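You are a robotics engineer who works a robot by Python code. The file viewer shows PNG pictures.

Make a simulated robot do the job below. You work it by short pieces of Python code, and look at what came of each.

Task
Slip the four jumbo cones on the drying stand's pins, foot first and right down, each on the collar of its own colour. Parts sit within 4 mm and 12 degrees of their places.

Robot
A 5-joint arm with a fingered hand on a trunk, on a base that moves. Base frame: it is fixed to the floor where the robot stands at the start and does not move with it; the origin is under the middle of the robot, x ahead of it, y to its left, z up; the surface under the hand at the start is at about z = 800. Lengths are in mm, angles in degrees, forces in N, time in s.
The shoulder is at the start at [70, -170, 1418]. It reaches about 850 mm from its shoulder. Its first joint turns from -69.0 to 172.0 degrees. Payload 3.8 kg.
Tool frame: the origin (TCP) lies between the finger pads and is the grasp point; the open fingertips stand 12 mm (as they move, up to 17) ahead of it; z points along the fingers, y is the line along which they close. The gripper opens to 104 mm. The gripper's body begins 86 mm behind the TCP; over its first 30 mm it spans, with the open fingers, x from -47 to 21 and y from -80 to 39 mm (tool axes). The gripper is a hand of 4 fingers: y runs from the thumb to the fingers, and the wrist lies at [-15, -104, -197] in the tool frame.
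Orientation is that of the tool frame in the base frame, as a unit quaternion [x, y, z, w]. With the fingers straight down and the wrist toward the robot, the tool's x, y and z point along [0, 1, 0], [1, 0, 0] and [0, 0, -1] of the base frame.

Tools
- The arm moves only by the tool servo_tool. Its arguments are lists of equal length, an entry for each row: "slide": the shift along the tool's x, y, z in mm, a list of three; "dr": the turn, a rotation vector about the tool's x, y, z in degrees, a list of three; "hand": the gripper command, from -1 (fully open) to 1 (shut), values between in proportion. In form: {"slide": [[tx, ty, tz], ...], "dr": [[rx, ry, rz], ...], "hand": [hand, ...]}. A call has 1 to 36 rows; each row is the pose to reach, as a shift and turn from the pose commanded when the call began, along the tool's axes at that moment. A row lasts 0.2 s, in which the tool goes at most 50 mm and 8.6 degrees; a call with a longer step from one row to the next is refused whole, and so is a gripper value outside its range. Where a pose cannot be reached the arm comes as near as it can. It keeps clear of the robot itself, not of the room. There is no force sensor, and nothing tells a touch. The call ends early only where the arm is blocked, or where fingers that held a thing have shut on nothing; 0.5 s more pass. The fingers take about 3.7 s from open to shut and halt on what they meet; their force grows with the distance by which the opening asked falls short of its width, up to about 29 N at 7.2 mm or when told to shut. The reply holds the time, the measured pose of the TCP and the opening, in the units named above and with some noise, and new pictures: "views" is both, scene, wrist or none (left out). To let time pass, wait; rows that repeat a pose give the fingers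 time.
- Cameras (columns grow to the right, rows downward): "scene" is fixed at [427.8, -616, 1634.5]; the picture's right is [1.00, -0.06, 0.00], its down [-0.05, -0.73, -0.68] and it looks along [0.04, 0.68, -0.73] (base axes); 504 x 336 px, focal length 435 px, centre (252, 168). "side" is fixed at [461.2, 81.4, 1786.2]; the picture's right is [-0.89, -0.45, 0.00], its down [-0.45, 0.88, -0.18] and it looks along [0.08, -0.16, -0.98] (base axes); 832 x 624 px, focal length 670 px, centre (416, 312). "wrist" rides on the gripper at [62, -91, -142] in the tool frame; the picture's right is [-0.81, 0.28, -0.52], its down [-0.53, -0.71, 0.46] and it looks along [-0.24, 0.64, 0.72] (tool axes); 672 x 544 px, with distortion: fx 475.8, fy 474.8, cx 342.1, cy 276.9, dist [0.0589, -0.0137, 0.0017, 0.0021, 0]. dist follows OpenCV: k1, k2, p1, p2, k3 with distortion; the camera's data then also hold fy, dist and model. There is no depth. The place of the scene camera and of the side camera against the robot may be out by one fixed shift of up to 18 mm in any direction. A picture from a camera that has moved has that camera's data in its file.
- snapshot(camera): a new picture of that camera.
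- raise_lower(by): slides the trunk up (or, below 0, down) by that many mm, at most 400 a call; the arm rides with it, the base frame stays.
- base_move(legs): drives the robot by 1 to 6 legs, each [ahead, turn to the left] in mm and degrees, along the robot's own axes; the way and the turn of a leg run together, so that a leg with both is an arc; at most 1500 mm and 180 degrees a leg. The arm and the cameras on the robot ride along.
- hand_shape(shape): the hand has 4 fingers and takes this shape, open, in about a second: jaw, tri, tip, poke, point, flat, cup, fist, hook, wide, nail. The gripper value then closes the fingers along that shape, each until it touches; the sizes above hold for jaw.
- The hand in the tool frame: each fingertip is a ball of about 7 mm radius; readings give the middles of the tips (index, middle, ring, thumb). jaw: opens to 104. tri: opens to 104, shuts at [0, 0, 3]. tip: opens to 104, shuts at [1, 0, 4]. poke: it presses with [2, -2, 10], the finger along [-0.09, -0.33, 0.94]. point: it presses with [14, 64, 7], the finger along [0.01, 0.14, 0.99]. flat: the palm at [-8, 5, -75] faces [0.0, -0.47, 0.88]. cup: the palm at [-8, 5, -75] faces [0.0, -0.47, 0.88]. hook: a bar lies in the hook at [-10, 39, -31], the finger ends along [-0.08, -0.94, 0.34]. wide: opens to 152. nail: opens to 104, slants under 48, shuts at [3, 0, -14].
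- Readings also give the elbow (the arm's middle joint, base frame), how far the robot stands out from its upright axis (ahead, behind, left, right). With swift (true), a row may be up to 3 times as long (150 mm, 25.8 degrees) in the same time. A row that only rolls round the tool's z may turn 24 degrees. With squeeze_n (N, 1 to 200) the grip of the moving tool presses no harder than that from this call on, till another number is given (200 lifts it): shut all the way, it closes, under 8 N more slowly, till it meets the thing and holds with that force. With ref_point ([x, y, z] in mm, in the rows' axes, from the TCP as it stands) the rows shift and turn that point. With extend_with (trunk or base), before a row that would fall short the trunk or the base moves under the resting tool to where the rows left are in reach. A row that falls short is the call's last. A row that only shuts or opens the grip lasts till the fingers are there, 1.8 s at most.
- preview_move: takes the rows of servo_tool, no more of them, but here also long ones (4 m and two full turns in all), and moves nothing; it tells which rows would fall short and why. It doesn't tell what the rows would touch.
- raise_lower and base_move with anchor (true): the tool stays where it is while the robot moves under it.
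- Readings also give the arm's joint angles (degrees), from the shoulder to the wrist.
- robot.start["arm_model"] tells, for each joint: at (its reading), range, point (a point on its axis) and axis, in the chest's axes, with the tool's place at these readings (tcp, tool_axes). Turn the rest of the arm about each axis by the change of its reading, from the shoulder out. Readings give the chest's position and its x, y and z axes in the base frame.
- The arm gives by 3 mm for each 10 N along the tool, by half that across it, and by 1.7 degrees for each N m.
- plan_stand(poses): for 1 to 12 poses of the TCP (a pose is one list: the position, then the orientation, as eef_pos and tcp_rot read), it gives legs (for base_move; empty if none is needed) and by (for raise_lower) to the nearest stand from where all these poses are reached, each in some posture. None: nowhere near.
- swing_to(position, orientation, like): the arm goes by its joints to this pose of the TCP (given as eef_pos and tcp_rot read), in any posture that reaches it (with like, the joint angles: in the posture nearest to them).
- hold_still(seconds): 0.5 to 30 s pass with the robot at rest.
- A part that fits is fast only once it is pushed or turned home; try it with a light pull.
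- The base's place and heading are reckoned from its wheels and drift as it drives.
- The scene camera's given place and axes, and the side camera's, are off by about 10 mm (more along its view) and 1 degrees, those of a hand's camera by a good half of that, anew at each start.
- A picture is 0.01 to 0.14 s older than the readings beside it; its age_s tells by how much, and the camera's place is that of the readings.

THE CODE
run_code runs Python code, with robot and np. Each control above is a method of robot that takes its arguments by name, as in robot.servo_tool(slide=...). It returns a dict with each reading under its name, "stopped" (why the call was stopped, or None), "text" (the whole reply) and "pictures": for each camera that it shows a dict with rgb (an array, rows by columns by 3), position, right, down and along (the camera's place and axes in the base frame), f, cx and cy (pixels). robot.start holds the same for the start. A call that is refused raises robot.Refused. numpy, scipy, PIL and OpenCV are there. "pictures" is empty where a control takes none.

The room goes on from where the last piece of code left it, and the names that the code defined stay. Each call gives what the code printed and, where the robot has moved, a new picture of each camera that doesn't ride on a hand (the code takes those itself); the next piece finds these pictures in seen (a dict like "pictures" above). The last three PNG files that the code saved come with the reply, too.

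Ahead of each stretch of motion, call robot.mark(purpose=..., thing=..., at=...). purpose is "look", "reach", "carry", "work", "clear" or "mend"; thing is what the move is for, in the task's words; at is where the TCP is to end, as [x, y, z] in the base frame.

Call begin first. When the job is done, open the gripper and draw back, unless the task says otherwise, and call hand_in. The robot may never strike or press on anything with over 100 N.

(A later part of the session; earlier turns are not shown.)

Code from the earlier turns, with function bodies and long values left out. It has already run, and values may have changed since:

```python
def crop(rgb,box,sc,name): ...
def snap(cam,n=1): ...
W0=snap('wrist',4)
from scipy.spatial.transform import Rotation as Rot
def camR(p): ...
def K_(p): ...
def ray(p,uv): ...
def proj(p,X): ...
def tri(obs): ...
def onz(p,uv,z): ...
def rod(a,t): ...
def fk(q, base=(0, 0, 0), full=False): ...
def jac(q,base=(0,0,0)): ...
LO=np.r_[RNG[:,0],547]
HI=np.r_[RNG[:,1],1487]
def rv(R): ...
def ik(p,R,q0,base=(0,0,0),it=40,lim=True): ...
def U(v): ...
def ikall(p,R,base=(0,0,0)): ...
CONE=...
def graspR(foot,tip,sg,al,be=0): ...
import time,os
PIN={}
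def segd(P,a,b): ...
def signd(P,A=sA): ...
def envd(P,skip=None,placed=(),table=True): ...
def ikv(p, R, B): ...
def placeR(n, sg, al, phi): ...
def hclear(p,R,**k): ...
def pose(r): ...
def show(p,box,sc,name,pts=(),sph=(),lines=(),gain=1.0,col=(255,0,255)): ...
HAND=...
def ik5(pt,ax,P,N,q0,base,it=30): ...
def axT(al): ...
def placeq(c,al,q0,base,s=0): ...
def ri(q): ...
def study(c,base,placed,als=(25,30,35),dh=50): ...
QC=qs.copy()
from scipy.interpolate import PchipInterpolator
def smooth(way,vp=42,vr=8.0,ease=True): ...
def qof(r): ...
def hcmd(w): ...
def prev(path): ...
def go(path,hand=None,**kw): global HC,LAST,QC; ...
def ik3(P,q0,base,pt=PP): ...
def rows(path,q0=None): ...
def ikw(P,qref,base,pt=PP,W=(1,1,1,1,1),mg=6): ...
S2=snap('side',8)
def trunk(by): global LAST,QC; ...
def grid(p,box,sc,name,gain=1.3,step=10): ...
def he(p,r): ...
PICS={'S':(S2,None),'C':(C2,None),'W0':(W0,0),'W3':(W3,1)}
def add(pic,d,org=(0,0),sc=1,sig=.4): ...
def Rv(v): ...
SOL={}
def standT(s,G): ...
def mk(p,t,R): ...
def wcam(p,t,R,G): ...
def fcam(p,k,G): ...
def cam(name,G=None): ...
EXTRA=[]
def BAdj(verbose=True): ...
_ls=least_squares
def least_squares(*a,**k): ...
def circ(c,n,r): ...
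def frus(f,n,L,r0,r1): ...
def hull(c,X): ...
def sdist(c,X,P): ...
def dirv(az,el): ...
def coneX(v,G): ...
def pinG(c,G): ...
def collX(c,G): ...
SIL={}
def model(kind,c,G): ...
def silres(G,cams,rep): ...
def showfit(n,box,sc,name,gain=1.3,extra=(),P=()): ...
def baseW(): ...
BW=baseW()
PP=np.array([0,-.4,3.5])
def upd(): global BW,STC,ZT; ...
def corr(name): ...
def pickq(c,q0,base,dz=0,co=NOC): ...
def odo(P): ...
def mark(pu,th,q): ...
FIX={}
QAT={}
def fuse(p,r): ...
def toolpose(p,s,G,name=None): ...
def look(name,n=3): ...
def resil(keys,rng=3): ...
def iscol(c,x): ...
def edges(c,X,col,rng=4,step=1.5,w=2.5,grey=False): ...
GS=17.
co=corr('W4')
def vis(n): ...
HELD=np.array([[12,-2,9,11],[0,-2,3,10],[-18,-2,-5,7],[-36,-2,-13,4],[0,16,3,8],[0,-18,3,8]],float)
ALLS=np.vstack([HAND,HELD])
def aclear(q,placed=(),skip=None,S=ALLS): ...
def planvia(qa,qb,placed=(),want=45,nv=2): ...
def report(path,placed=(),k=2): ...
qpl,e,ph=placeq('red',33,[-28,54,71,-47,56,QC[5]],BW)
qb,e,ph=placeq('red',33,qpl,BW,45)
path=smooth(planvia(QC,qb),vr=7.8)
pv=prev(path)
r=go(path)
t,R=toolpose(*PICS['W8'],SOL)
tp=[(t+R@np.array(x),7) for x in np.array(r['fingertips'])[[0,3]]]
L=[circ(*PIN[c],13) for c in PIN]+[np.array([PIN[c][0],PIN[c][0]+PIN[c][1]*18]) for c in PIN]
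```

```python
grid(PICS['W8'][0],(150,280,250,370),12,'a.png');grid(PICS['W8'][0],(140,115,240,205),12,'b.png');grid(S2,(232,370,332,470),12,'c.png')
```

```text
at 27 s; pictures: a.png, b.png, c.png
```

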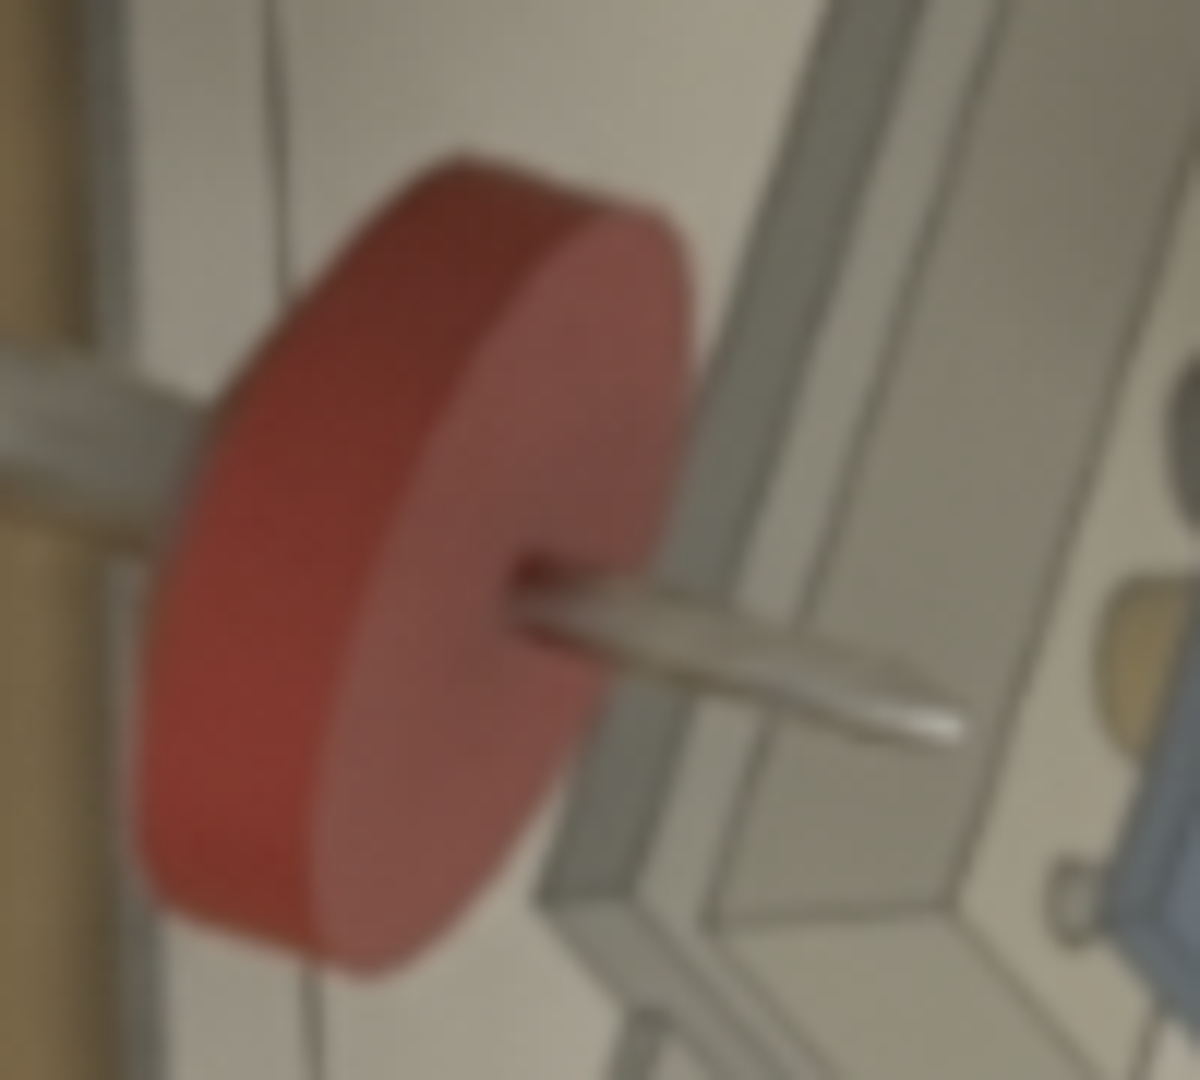

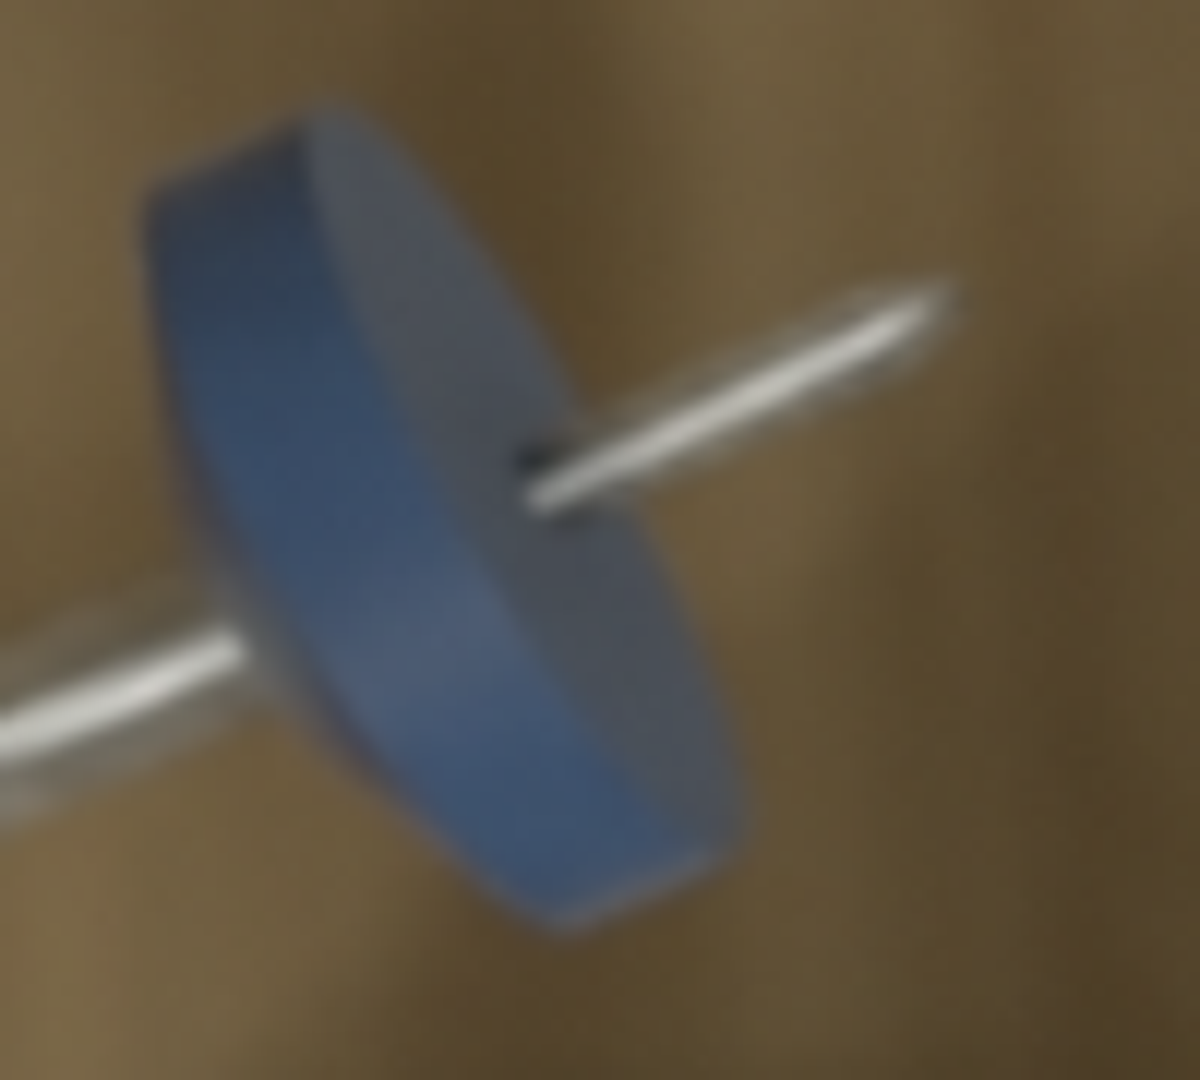

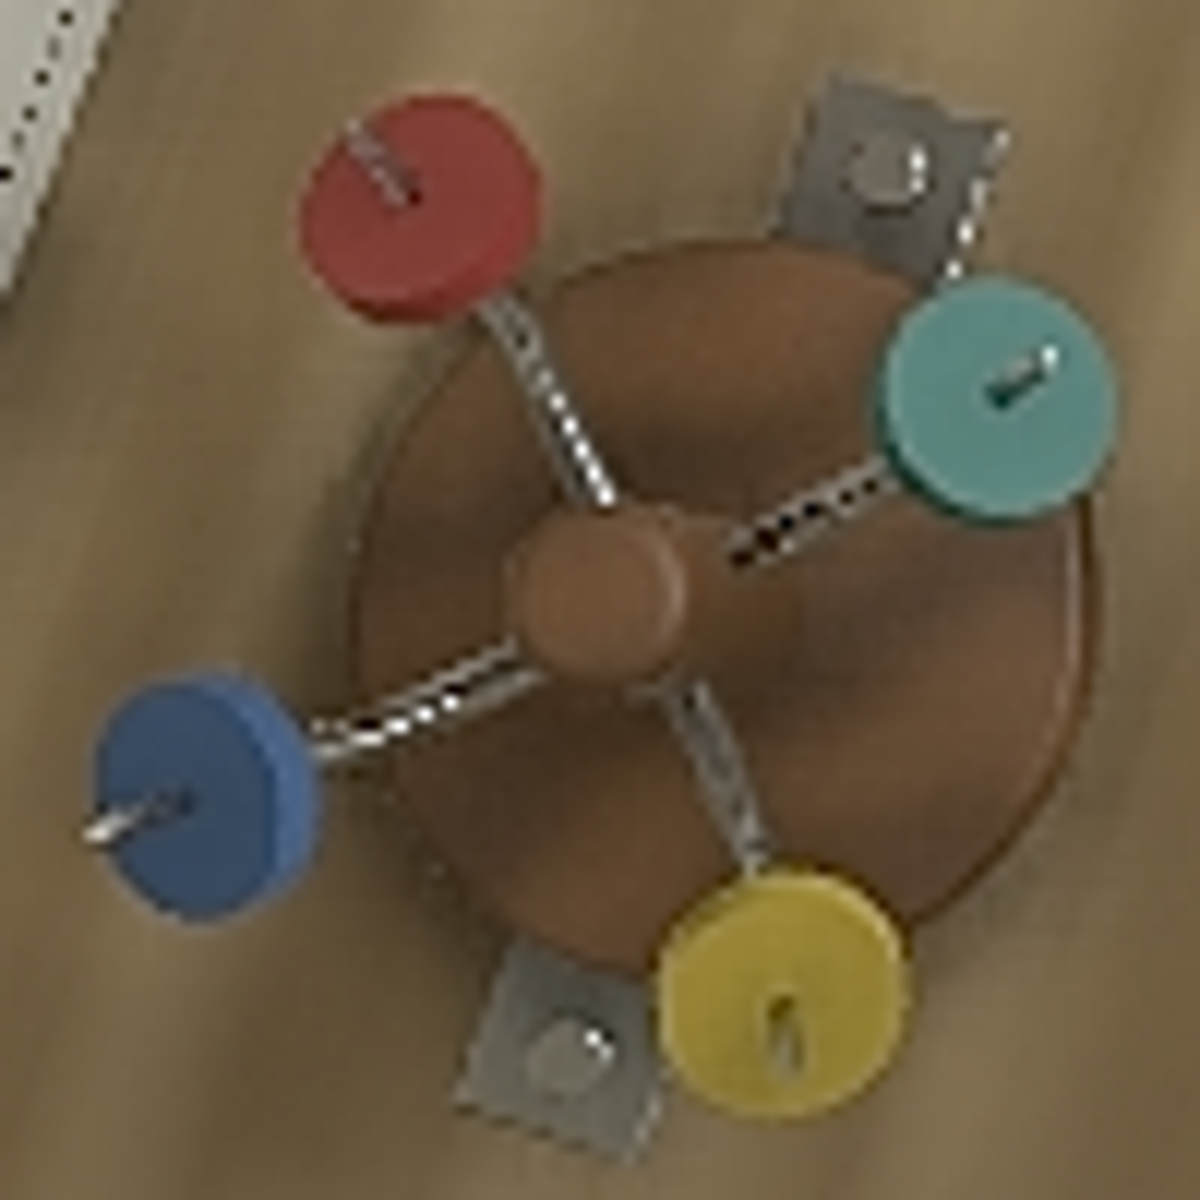

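```python
POBS=[]
def addp(pic,c,s,uv,org=(0,0),sc=1,sig=.5):POBS.append((pic,c,s,np.array(org)+np.array(uv)/sc,sig))
addp('W8','red',0,(522,598),(150,280),12);addp('W8','red',1,(958,722),(150,280),12,.7)
addp('W8','blue',0,(540,485),(140,115),12);addp('W8','blue',1,(950,293),(140,115),12,.7)
for c,uv in dict(red=(352,130),teal=(1052,355),blue=(88,835),yellow=(789,1074)).items():addp('S',c,1,uv,(232,370),12,.45)
add('W8',dict(sbl=(315,431),tc=(587,37)),(0,0),2,2)
HELDS={};HSIL={}   # held name -> init ; (pic,camkey,held)->points
def heldX(h,G):v=G[h];return frus(v[:3],dirv(v[3],v[4]),*G['dims'])
def hview(n,k,h,G,cams=None):
    t,R=toolpose(*PICS[n],G,n);X=t+heldX(h,G)@R.T
    if cams is None:c=cam(n,G) if k=='W' else fcam(FIX[n][k],k,G)
    else:c=cams[n if k=='W' else k]
    return c,X
def pinres(G,cams,rep):
    res=[]
    for n,c,s,uv,sg in POBS:
        b,d=pinG(c,G);e=proj(cams[n],b+d*s*G['plen'][0])[0]-uv;res.append(e/sg)
        if rep and np.abs(e).max()>sg:print('P',n,c,s,e)
    for (n,k,h),P in HSIL.items():
        if len(P)<4:continue
        e=sdist(*hview(n,k,h,G,cams),P)-G['bias']['SCW'.index(k)];res.append(np.arcsinh(e/.5)*.5/(.25*np.sqrt(len(P)/(12 if k=='W' else 6))))
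        if rep:print(n,k,h,len(P),'mean %.2f rms %.2f'%(e.mean(),np.sqrt((e*e).mean())))
    for h,(v0,pc) in HELDS.items():
        v=G[h];a=dirv(v[3],v[4]);d=pc-v[:3];res.append((v-v0)/[4,4,4,6,10]);res.append((d-a*(d@a))/1.0)
    return np.concatenate(res)
ini2=dict(plen=np.array([16.]));EXTRA[1:]=[(pinres,ini2)]
def newheld(h,al,pc=(1.1,-1.7,3.9)):
    a=axT(al);pc=np.array(pc);v=np.r_[pc-a*GS,180,np.degrees(np.arcsin(a[2]))];HELDS[h]=(v,pc);ini2[h]=v.copy();SOL[h]=v.copy()
def hsil(n,h,col,rng=2,ks='WSC',tol=None):
    for k in ks:
        c,X=hview(n,k,h,SOL);P=edges(c,X,col,rng=rng*(2 if k=='W' else 1),w=3 if k=='W' else 1.5,step=1.5 if k=='W' else .8,grey=True)
        if k=='W' and len(P):P=P[(P[:,0]<378)&~((P[:,0]>308)&(P[:,1]>378))]
        if tol and len(P):P=P[np.abs(sdist(c,X,P))<tol]
        HSIL[n,k,h]=P
newheld('hred',33);BAdj(False)
_isc=iscol
def iscol(c,x):
    if c[0]!='c':return _isc(c,x)
    x=np.maximum(x,1);r,g,b=x[...,0],x[...,1],x[...,2]
    return {'red':(r>1.42*g)&(g<1.4*b),'yellow':(g>1.9*b)&(g>.74*r),'teal':(g>1.2*r)&(b>1.0*r),'blue':(b>1.0*r)&(b>1.0*g)}[c[1:]]
def csil(n,cols,rng=3):
    for c in cols:SIL[n,'coll',c]=edges(cam(n),collX(c,SOL),'c'+c,rng=rng,w=3,step=2,grey=True)
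csil('W8',PIN,5);hsil('W8','hred','red',2.5);BAdj(False);csil('W8',PIN,2);hsil('W8','hred','red',1.5,tol=1);sd=BAdj();upd()
def status(n,h,c):
    t,R=toolpose(*PICS[n],SOL,n);v=SOL[h];f=t+R@v[:3];a=R@dirv(*v[3:]);b,d=pinG(c,SOL);x=f-b
    vw=U(f-cam(n)['position']);vw=U(vw-d*(vw@d));la=np.cross(d,vw)
    print('foot over collar %.1f, off depth %.2f lateral %.2f; tilt depth %.1f lateral %.1f'%(x@d,x@vw,x@la,np.degrees(a@vw),np.degrees(a@la)))
for k in ('dims','stand','sgeo','plen','hred','bias'):print(k,SOL[k],sd[k])
status('W8','hred','red')
def showheld(n,h,ks='WSC'):
    for k,nm in zip(ks,'abc'):
        c,X=hview(n,k,h,SOL);u=proj(c,X).mean(0).astype(int);box=(0,60,440,460) if k=='W' else (u[0]-35,u[1]-35,u[0]+35,u[1]+35)
        showfit(c,box,3 if k=='W' else 10,nm+'.png',extra=[X]+[collX(x,SOL) for x in PIN if U(PIN[x][0]-c['position'])@c['along']>.7],P=np.vstack([HSIL.get((n,k,h),np.zeros((0,2)))]+([P for kk,P in SIL.items() if kk[0]==n] if k=='W' else [])))
showheld('W8','hred')
```

```text
S rms 0.14 []
C rms 0.26 []
W0 rms 0.32 []
W3 rms 0.43 []
W4 rms 0.21 []
W8 rms 1.45 []
T S W3 [-0.14 -0.26]
T S W3 [ 0.01 -0.1 ]
T S W0 [-0.23 -0.28]
T S W0 [-0.19 -1.53]
T S W4 [ 0.15 -0.23]
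T S W4 [0.07 0.36]
H [-1.91  1.26]
H [ 0.84 -0.44]
H [-0.43  1.27]
S cone yellow 16 mean -0.01 rms 0.17
S cone red 72 mean 0.09 rms 0.20
S cone teal 81 mean 0.04 rms 0.17
S cone blue 76 mean 0.06 rms 0.19
S coll yellow 50 mean 0.08 rms 0.18
S coll red 57 mean -0.06 rms 0.17
S coll teal 55 mean -0.36 rms 0.70
S coll blue 48 mean -0.04 rms 0.17
C cone yellow 11 mean -0.14 rms 0.31
C cone red 45 mean 0.11 rms 0.18
C cone teal 47 mean 0.08 rms 0.22
C cone blue 45 mean 0.06 rms 0.20
C coll yellow 24 mean 0.01 rms 0.17
C coll red 26 mean 0.01 rms 0.17
C coll teal 31 mean -0.03 rms 0.22
C coll blue 15 mean -0.14 rms 0.44
W0 cone yellow 49 mean -0.25 rms 0.51
W3 cone red 46 mean 0.02 rms 0.23
W4 cone red 70 mean 0.02 rms 0.21
W4 cone yellow 26 mean -0.04 rms 0.15
W8 coll red 68 mean -0.05 rms 0.60
W8 coll teal 75 mean -0.21 rms 0.90
W8 coll blue 71 mean 0.17 rms 0.61
W8 coll yellow 37 mean 0.01 rms 0.13
P W8 red 0 [-0.17 -0.68]
P W8 blue 1 [0.44 0.71]
P S teal 1 [-0.51  0.39]
W8 W hred 105 mean 0.02 rms 0.24
W8 S hred 41 mean -0.06 rms 0.16
W8 C hred 19 mean -0.06 rms 0.14
S [ 4.02 -5.38  3.89  0.49 -0.   -0.66] +- [2.85 2.72 2.37 0.14 0.16 0.18]
C [12.69 -1.04  8.27 -0.34  0.23 -0.03] +- [3.09 2.57 3.01 0.17 0.18 0.19]
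he [ 3.76 -2.73 -5.59 -0.51  0.18  0.74] +- [0.52 0.47 0.68 0.11 0.11 0.15]
nW0 [-0.03  0.    0.07 -0.02 -0.1   0.01] +- [0.4  0.4  0.36 0.09 0.09 0.1 ]
nW3 [-0.18 -0.08  0.04 -0.03 -0.03  0.06] +- [0.29 0.29 0.32 0.08 0.09 0.08]
st1 [ 1.21 29.47 -0.09 -0.   -0.    3.06] +- [1.69 1.35 0.46 0.05 0.05 0.15]
nW4 [ 0.34  0.13 -0.03  0.05  0.03 -0.03] +- [0.29 0.3  0.31 0.08 0.09 0.07]
nW5 [-0.  0.  0. -0.  0. -0.] +- [0.4 0.4 0.4 0.1 0.1 0.1]
nW6 [ 0.  0.  0. -0.  0. -0.] +- [0.4 0.4 0.4 0.1 0.1 0.1]
nW7 [ 0. -0.  0.  0. -0. -0.] +- [0.4 0.4 0.4 0.1 0.1 0.1]
nW8 [-0.17 -0.05 -0.1  -0.02  0.01 -0.05] +- [0.36 0.37 0.36 0.09 0.09 0.09]
dims [58.85 10.87  2.77] [0.38 0.08 0.13]
stand [635.73 143.14 886.56 -37.14] [2.21 1.71 0.87 0.23]
sgeo [49.74 29.3  13.27  6.16] [0.21 0.5  0.08 0.15]
plen [15.5] [0.22]
hred [ 16.58  -2.01  12.08 178.75 -25.71] [0.44 0.46 0.72 0.54 0.81]
bias [ 0.02 -0.07 -0.07] [0.06 0.05 0.13]
foot over collar 43.5, off depth -1.19 lateral -1.59; tilt depth -1.0 lateral 1.6
at 27 s; pictures: a.png, b.png, c.png
```

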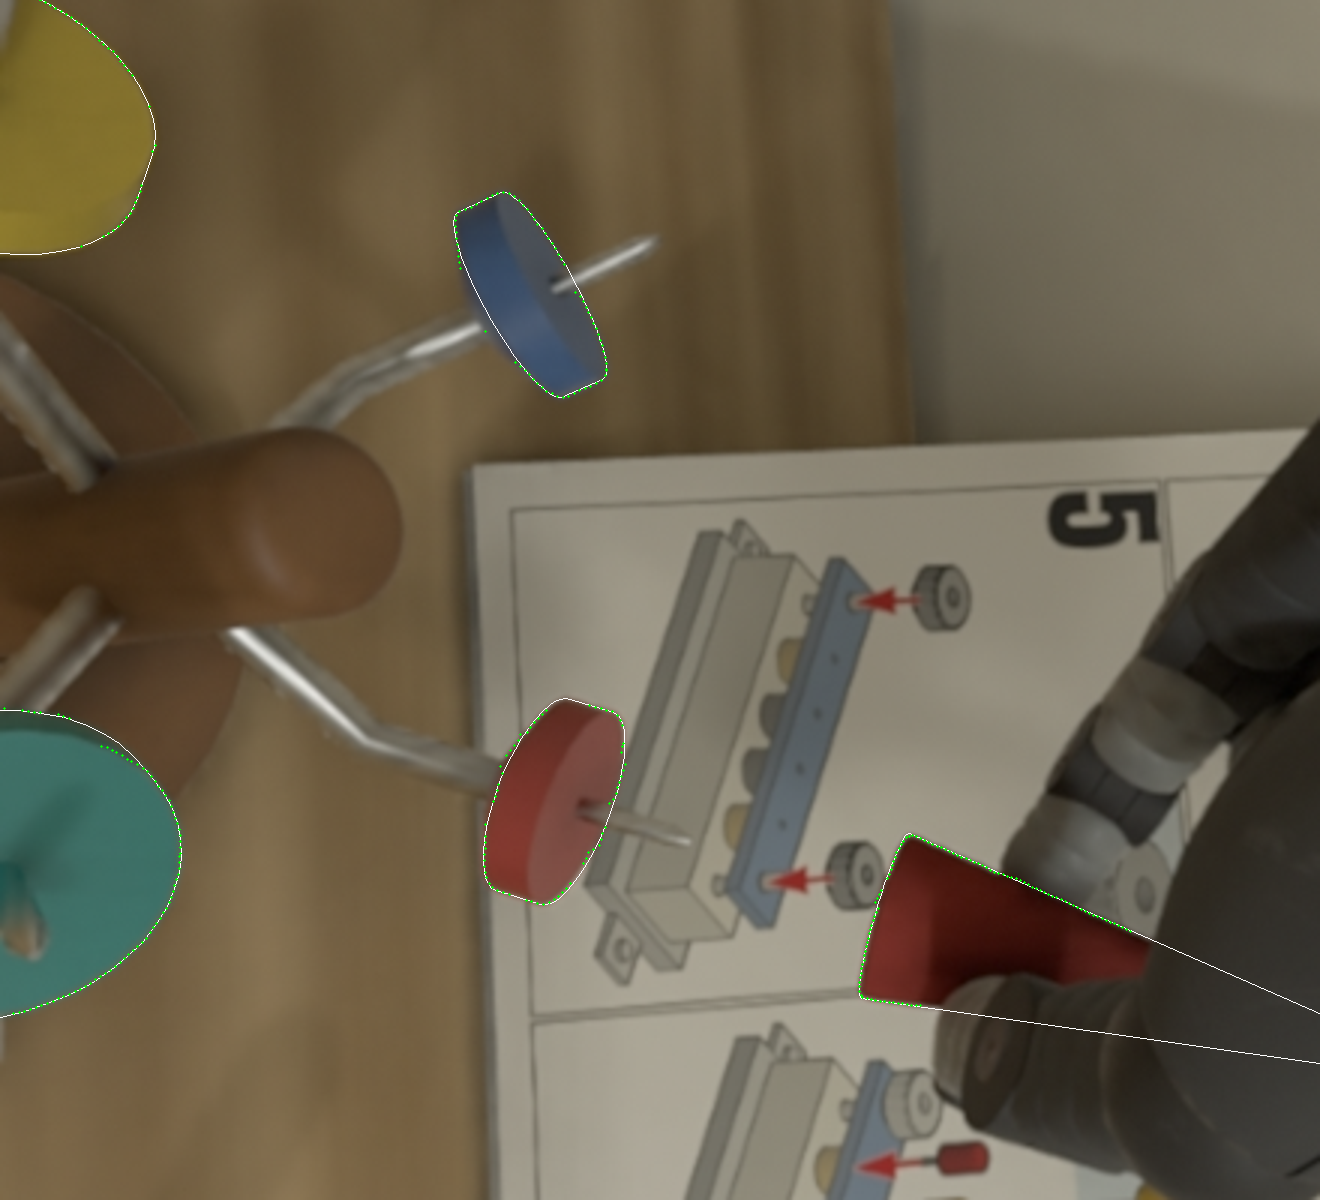

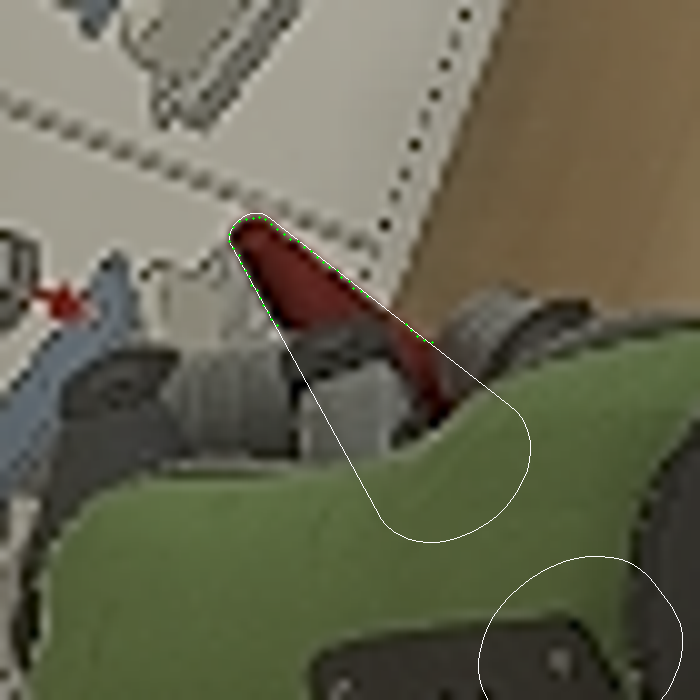

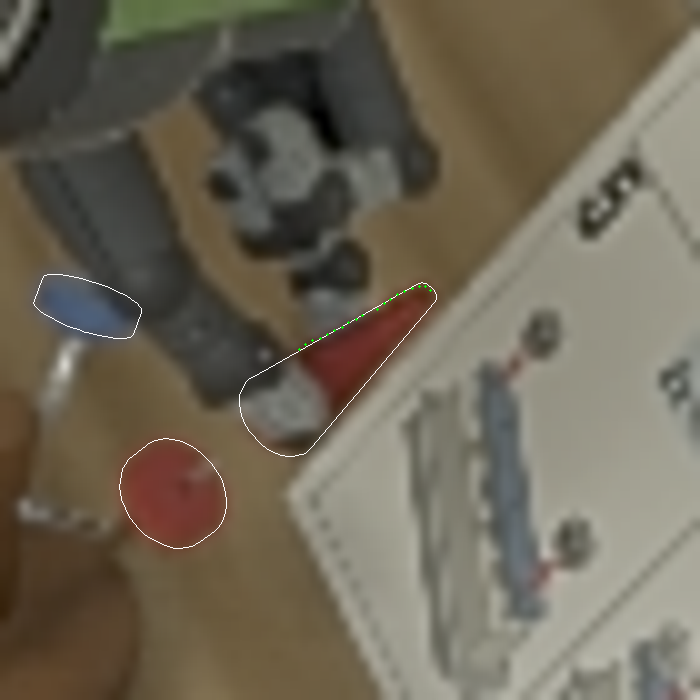

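```python
for n in ('W5','W6','W7'):PICS.pop(n)
def insq(c,h,s,co,q0=None,off=np.zeros(3)):
    b,d=pinG(c,SOL);v=SOL[h];q,e=ik5(v[:3],dirv(*v[3:]),b+d*s-co[0]+off,co[1].T@d,QC if q0 is None else q0,BW);assert e<.1,e;return q
co=corr('W8');print(co[0]);path=[insq('red','hred',s,co) for s in (37,28,22,19.5)]
pv=prev(path);print(pv,[round(aclear(q,skip='red',S=HAND)) for q in path]);assert pv.startswith('every')
r=go(path);look('W9',4)
def refit(n,h,c,cols=None,ks='WSC'):
    cols=list(PIN) if cols is None else cols
    csil(n,cols,5);hsil(n,h,c,2,ks,tol=3);BAdj(False);csil(n,cols,2);hsil(n,h,c,1.5,ks,tol=.8)
    for x in cols:
        P=SIL[n,'coll',x]
        if len(P):SIL[n,'coll',x]=P[np.abs(sdist(cam(n),collX(x,SOL),P))<1]
    sd=BAdj(False);upd();print(h,SOL[h],sd[h],'n',SOL['n'+n],{k[2]:len(P) for k,P in SIL.items() if k[0]==n},{k[1]:len(P) for k,P in HSIL.items() if k[0]==n});status(n,h,c)
t0=time.time();refit('W9','hred','red');print(time.time()-t0,corr('W9')[0]);showheld('W9','hred')
```

```text
[-0.64  1.55 -1.36]
every row is in reach [53, 45, 39, 37]
stopped None t 28.5 pos [692.9, 70.4, 922.9] w 13.7 tips [1.2, 12.5, 4.7] [1.5, -15.6, 3.2] 
  dq [ 0.05  0.03 -0.09 -0.03  0.08 -0.5 ]
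hred [ 16.5   -1.91  12.2  178.98 -26.06] [0.41 0.42 0.67 0.4  0.6 ] n [ 0.01 -0.19  0.18 -0.02  0.03  0.01] {'red': 53, 'teal': 130, 'blue': 63, 'yellow': 119} {'W': 106, 'S': 43, 'C': 17}
foot over collar 20.5, off depth 1.05 lateral 0.11; tilt depth -0.8 lateral 0.4
72.45909571647644 [ 0.48  1.47 -1.31]
at 28 s; pictures: scene, side, a.png, b.png, c.png
```

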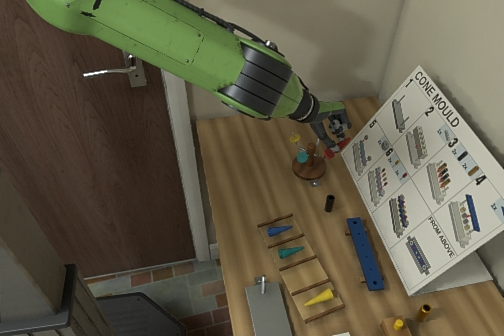

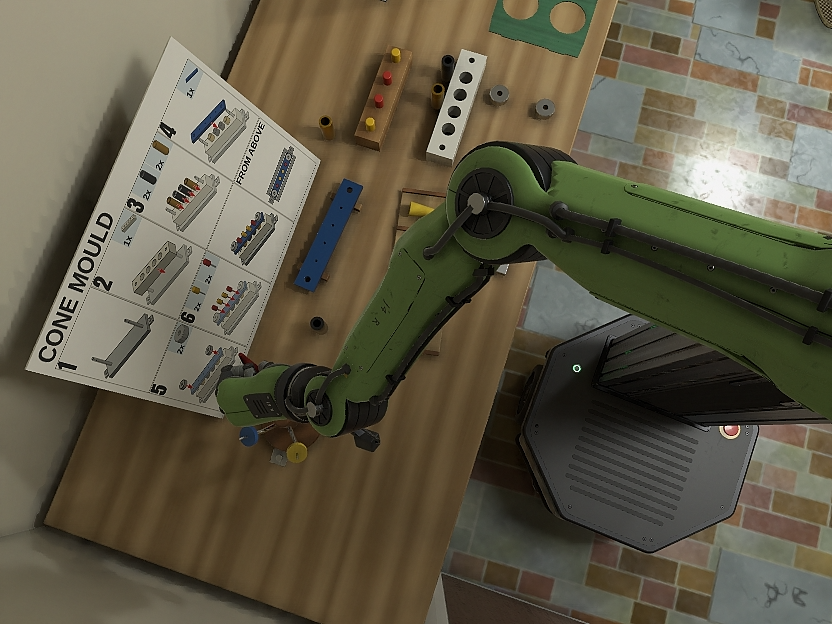

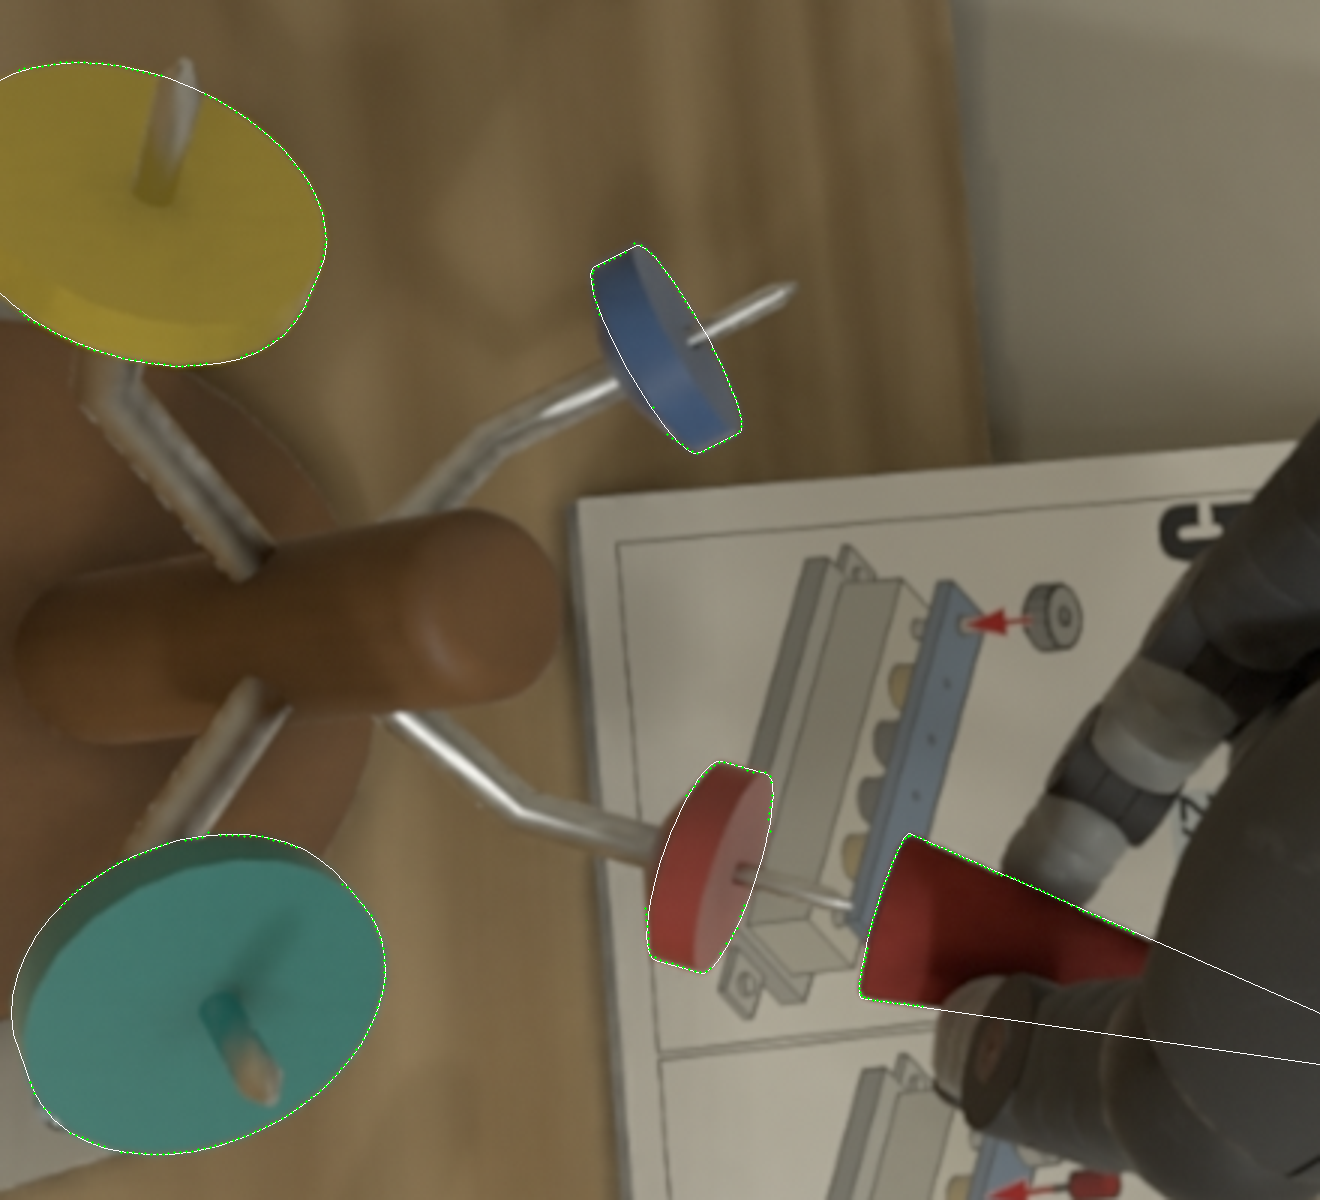

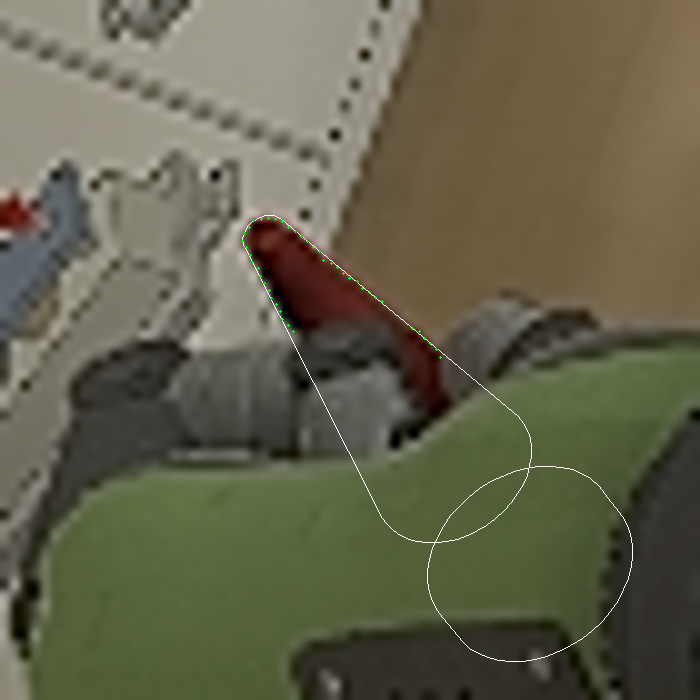

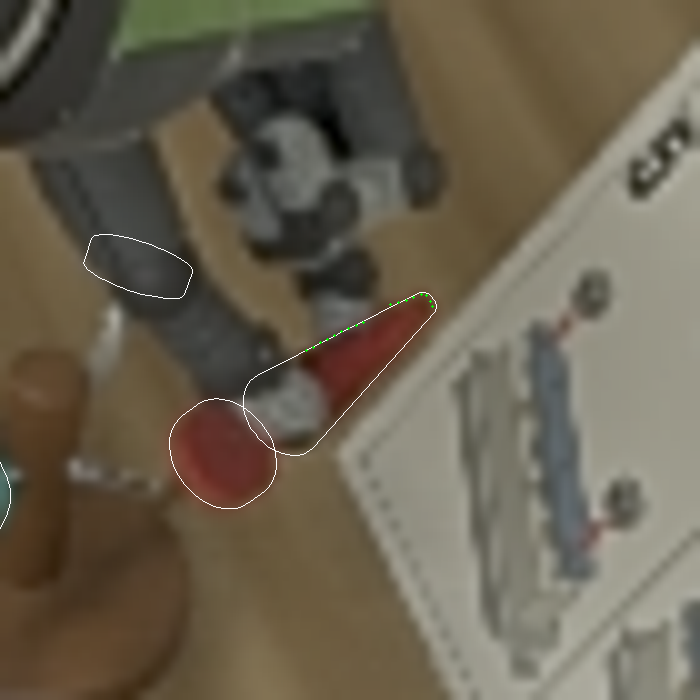

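```python
co=corr('W9');path=[insq('red','hred',s,co) for s in (18.5,16.5,14,11,8)]
r=go(path);look('W10',3)
def quick(n,h,c,cols=None,nm='a.png',fit=True):
    # fast local fit: only this picture's pose, and the held cone's shift in the picture
    cols=list(PIN) if cols is None else cols;SOL['n'+n]=np.zeros(6)
    for rg,tol in ((5,None),(2,1)):
        csil(n,cols,rg);S={x:SIL.pop((n,'coll',x)) for x in cols}
        if tol:S={x:P[np.abs(sdist(cam(n),collX(x,SOL),P))<tol] for x,P in S.items() if len(P)}
        def f(v):
            SOL['n'+n]=v;cc=cam(n);return np.concatenate([v/[.4,.4,.4,.1,.1,.1]]+[np.arcsinh((sdist(cc,collX(x,SOL),P)-SOL['bias'][2])/.5)*2/np.sqrt(len(P)/6) for x,P in S.items() if len(P)>4])
        SOL['n'+n]=_ls(f,SOL['n'+n]).x
    cc,X=hview(n,'W',h,SOL);P=edges(cc,X,c,rng=5,w=3,grey=True);P=P[(P[:,0]<378)&~((P[:,0]>308)&(P[:,1]>378))];e=sdist(cc,X,P)
    print('held edge misfit px: n',len(P),'median',np.median(np.abs(e)).round(2),'p90',np.percentile(np.abs(e),90).round(2));status(n,h,c)
    showfit(cc,(220,290,400,440),6,nm,extra=[X,collX(c,SOL)],gain=1.4)
quick('W10','hred','red')
```

```text
stopped None t 29.7 pos [686.9, 73.6, 912.2] w 13.7 tips [1.2, 12.5, 4.7] [1.5, -15.6, 3.2] 
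  dq [ 0.25 -0.09 -0.13 -0.1   0.06 -0.5 ]
held edge misfit px: n 104 median 0.47 p90 1.02
foot over collar 7.1, off depth -0.41 lateral 0.39; tilt depth 0.1 lateral -0.2
at 30 s; pictures: scene, side, a.png
```

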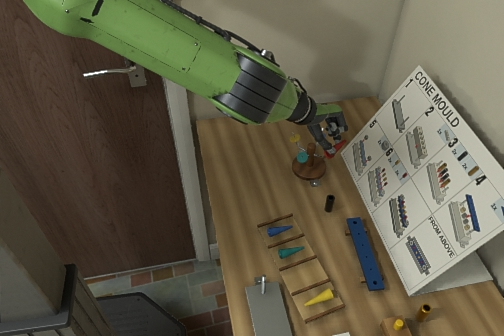

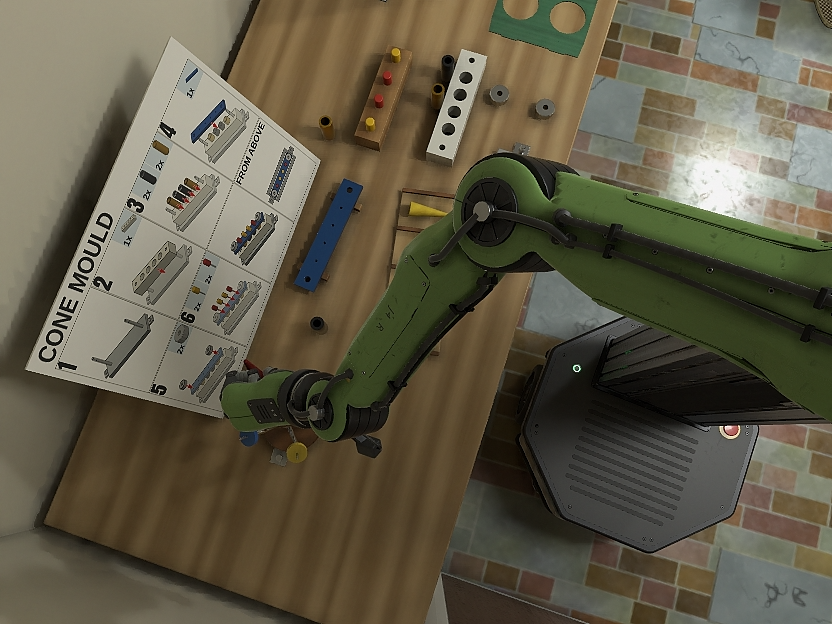

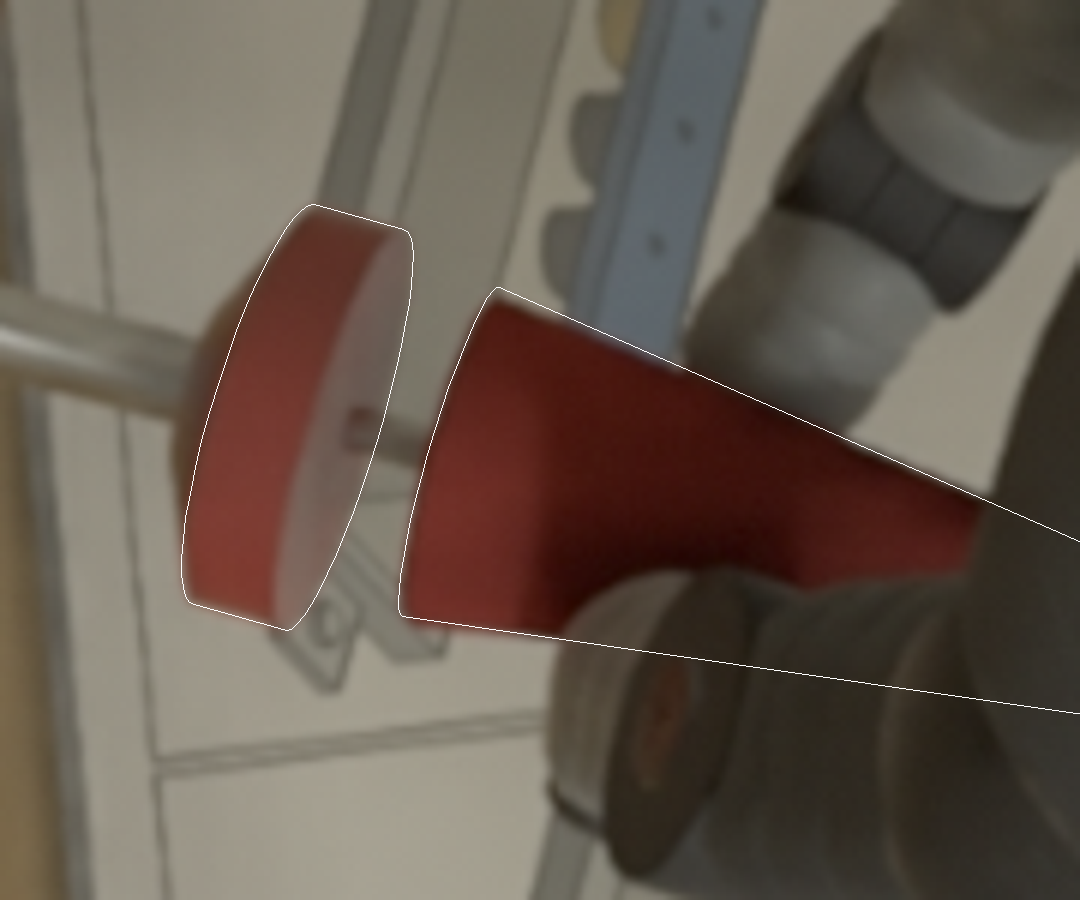

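```python
co=corr('W10');path=[insq('red','hred',s,co) for s in (4.5,2,0.3,-0.8)]
mark('work','red jumbo cone',path[-1])
r=go(path);look('W11',3);quick('W11','hred','red',cols=['teal','yellow','blue'])
```

```text
stopped None t 31.0 pos [684.0, 78.2, 906.5] w 13.7 tips [1.2, 12.5, 4.7] [1.5, -15.6, 3.2] 
  dq [-0.01  0.01 -0.12  0.26  0.09 -0.5 ]
held edge misfit px: n 65 median 0.17 p90 0.46
foot over collar -0.2, off depth 0.06 lateral 0.16; tilt depth 0.0 lateral 0.2
at 31 s; pictures: scene, side, a.png
```

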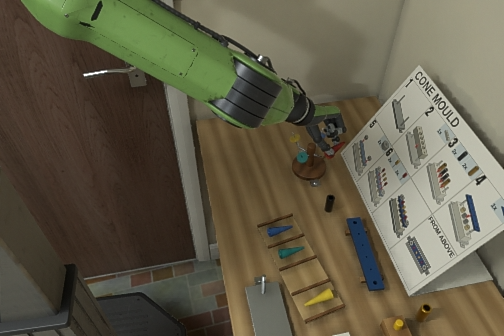

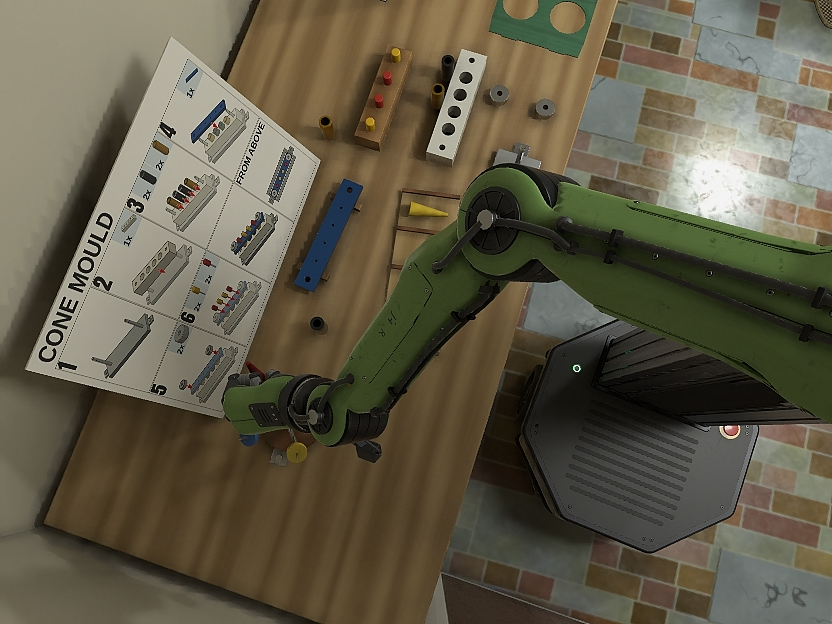

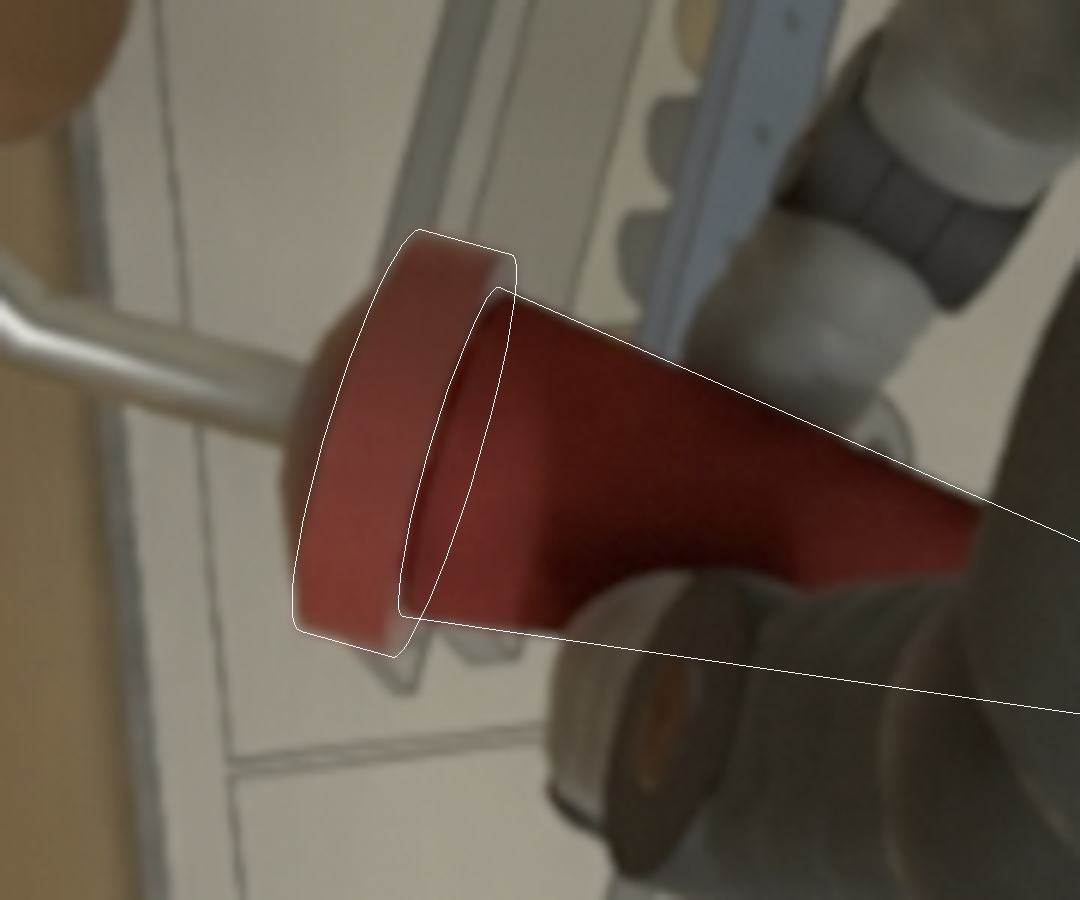

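```python
def ikp(P,Rt,q0,pt=PP):
    def f(x):p,R=fk(np.r_[x,q0[5]],BW);return np.r_[(p+R@pt-P)*10,np.degrees(Rot.from_matrix(R@Rt.T).as_rotvec())]
    s=_ls(f,q0[:5]);return np.r_[s.x,q0[5]],s.fun[3:]
def retreat(c,ds=(0,5,16,32,50)):
    p,R=fk(QC,BW);d=U(-R[:,2]+.35*PIN[c][1]);out=[]
    for s in ds:
        q,e=ikp(p+R@PP+d*s,R,out[-1] if out else QC);out.append(q if s else QC.copy())
    print('retreat turn',e);return out
def smooth_from(q0,way,**k):
    global QC
    sv_=QC;QC=q0
    try:return smooth(way,**k)
    finally:QC=sv_
PLACED=('red',)
ret=retreat('red');report(ret,PLACED,1)
def corrq(n):t,R=toolpose(*PICS[n],SOL,n);p,Rf=fk(QAT[n],BW);return t-p,R@Rf.T
cop=corrq('W4');print(cop[0])
qy,e,al=pickq('yellow',[-53,36,72,-59,-161],BW,22,cop);print(qy,e,al)
qy2=pickq('yellow',qy,BW,45,cop)[0]
path=smooth_from(ret[-1],planvia(ret[-1],qy2,PLACED)+[qy],vr=8.2);print(len(path));report(path,PLACED)
```

```text
retreat turn [ 1.58 -3.08  0.98]
[-28, 55, 71, -46, 58] [681, 109, 907] clr -19 stand px [224, 275]
[-29, 55, 73, -47, 59] [680, 110, 911] clr -16 stand px [216, 280]
[-31, 57, 76, -49, 61] [677, 112, 922] clr -8 stand px [199, 290]
[-34, 60, 80, -52, 64] [673, 116, 937] clr 4 stand px [174, 303]
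[-38, 63, 85, -55, 69] [669, 119, 954] clr 20 stand px [148, 318]
[ 0.03  2.65 -0.28]
[ -52.54   36.28   71.77  -58.28 -160.61 1448.  ] 1.2482912289710786e-05 33.926486448099645
31
[-38, 63, 86, -56, 65] [665, 114, 955] clr 21 stand px [159, 293]
[-40, 62, 90, -62, 50] [651, 93, 960] clr 30 stand px [215, 209]
[-41, 62, 94, -67, 36] [640, 71, 965] clr 43 stand px [288, 155]
[-43, 61, 96, -70, 21] [633, 50, 970] clr 47 stand px [370, 134]
[-45, 59, 98, -72, 6] [629, 30, 973] clr 45 stand px [453, 146]
[-47, 58, 98, -72, -9] [630, 11, 973] clr 57 stand px [529, 191]
[-48, 57, 97, -71, -24] [633, -9, 966] clr 63 stand px [600, 268]
[-50, 55, 95, -68, -39] [638, -34, 954] clr 80 stand px [661, 382]
[-52, 52, 92, -65, -54] [642, -61, 940] clr 77 stand px [701, 535]
[-54, 50, 89, -63, -70] [644, -88, 927] clr 80 stand px [709, 737]
[-55, 48, 87, -62, -86] [644, -113, 916] clr 71 stand px 
[-55, 46, 85, -62, -102] [639, -131, 906] clr 64 stand px 
[-56, 44, 84, -62, -118] [632, -147, 895] clr 54 stand px 
[-57, 42, 83, -62, -134] [623, -167, 883] clr 50 stand px 
[-57, 40, 80, -62, -150] [611, -200, 869] clr 44 stand px 
[-53, 36, 72, -58, -161] [606, -225, 840] clr 23 stand px
at 31 s; pictures: none, as the robot has not moved
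```

```python
pv=prev(ret);assert pv.startswith('every'),pv
mark('clear','red jumbo cone',ret[-1])
r=go(ret,hand=hcmd(25));look('W12',3)
def seated(n,cs,nm='a.png'):
    cc=wcam(PICS[n][0],*toolpose(*PICS[n],SOL),SOL);showfit(cc,(0,60,440,480),3,nm)
seated('W12',PLACED)
```

```text
stopped None t 33.3 pos [672.6, 87.9, 953.6] w 24.6 tips [-0.4, 19.8, 4.4] [-0.3, -19.3, 2.7] 
  dq [ 0.31 -0.11 -0.1  -0.33 -0.49 -0.5 ]
at 33 s; pictures: scene, side, a.png
```

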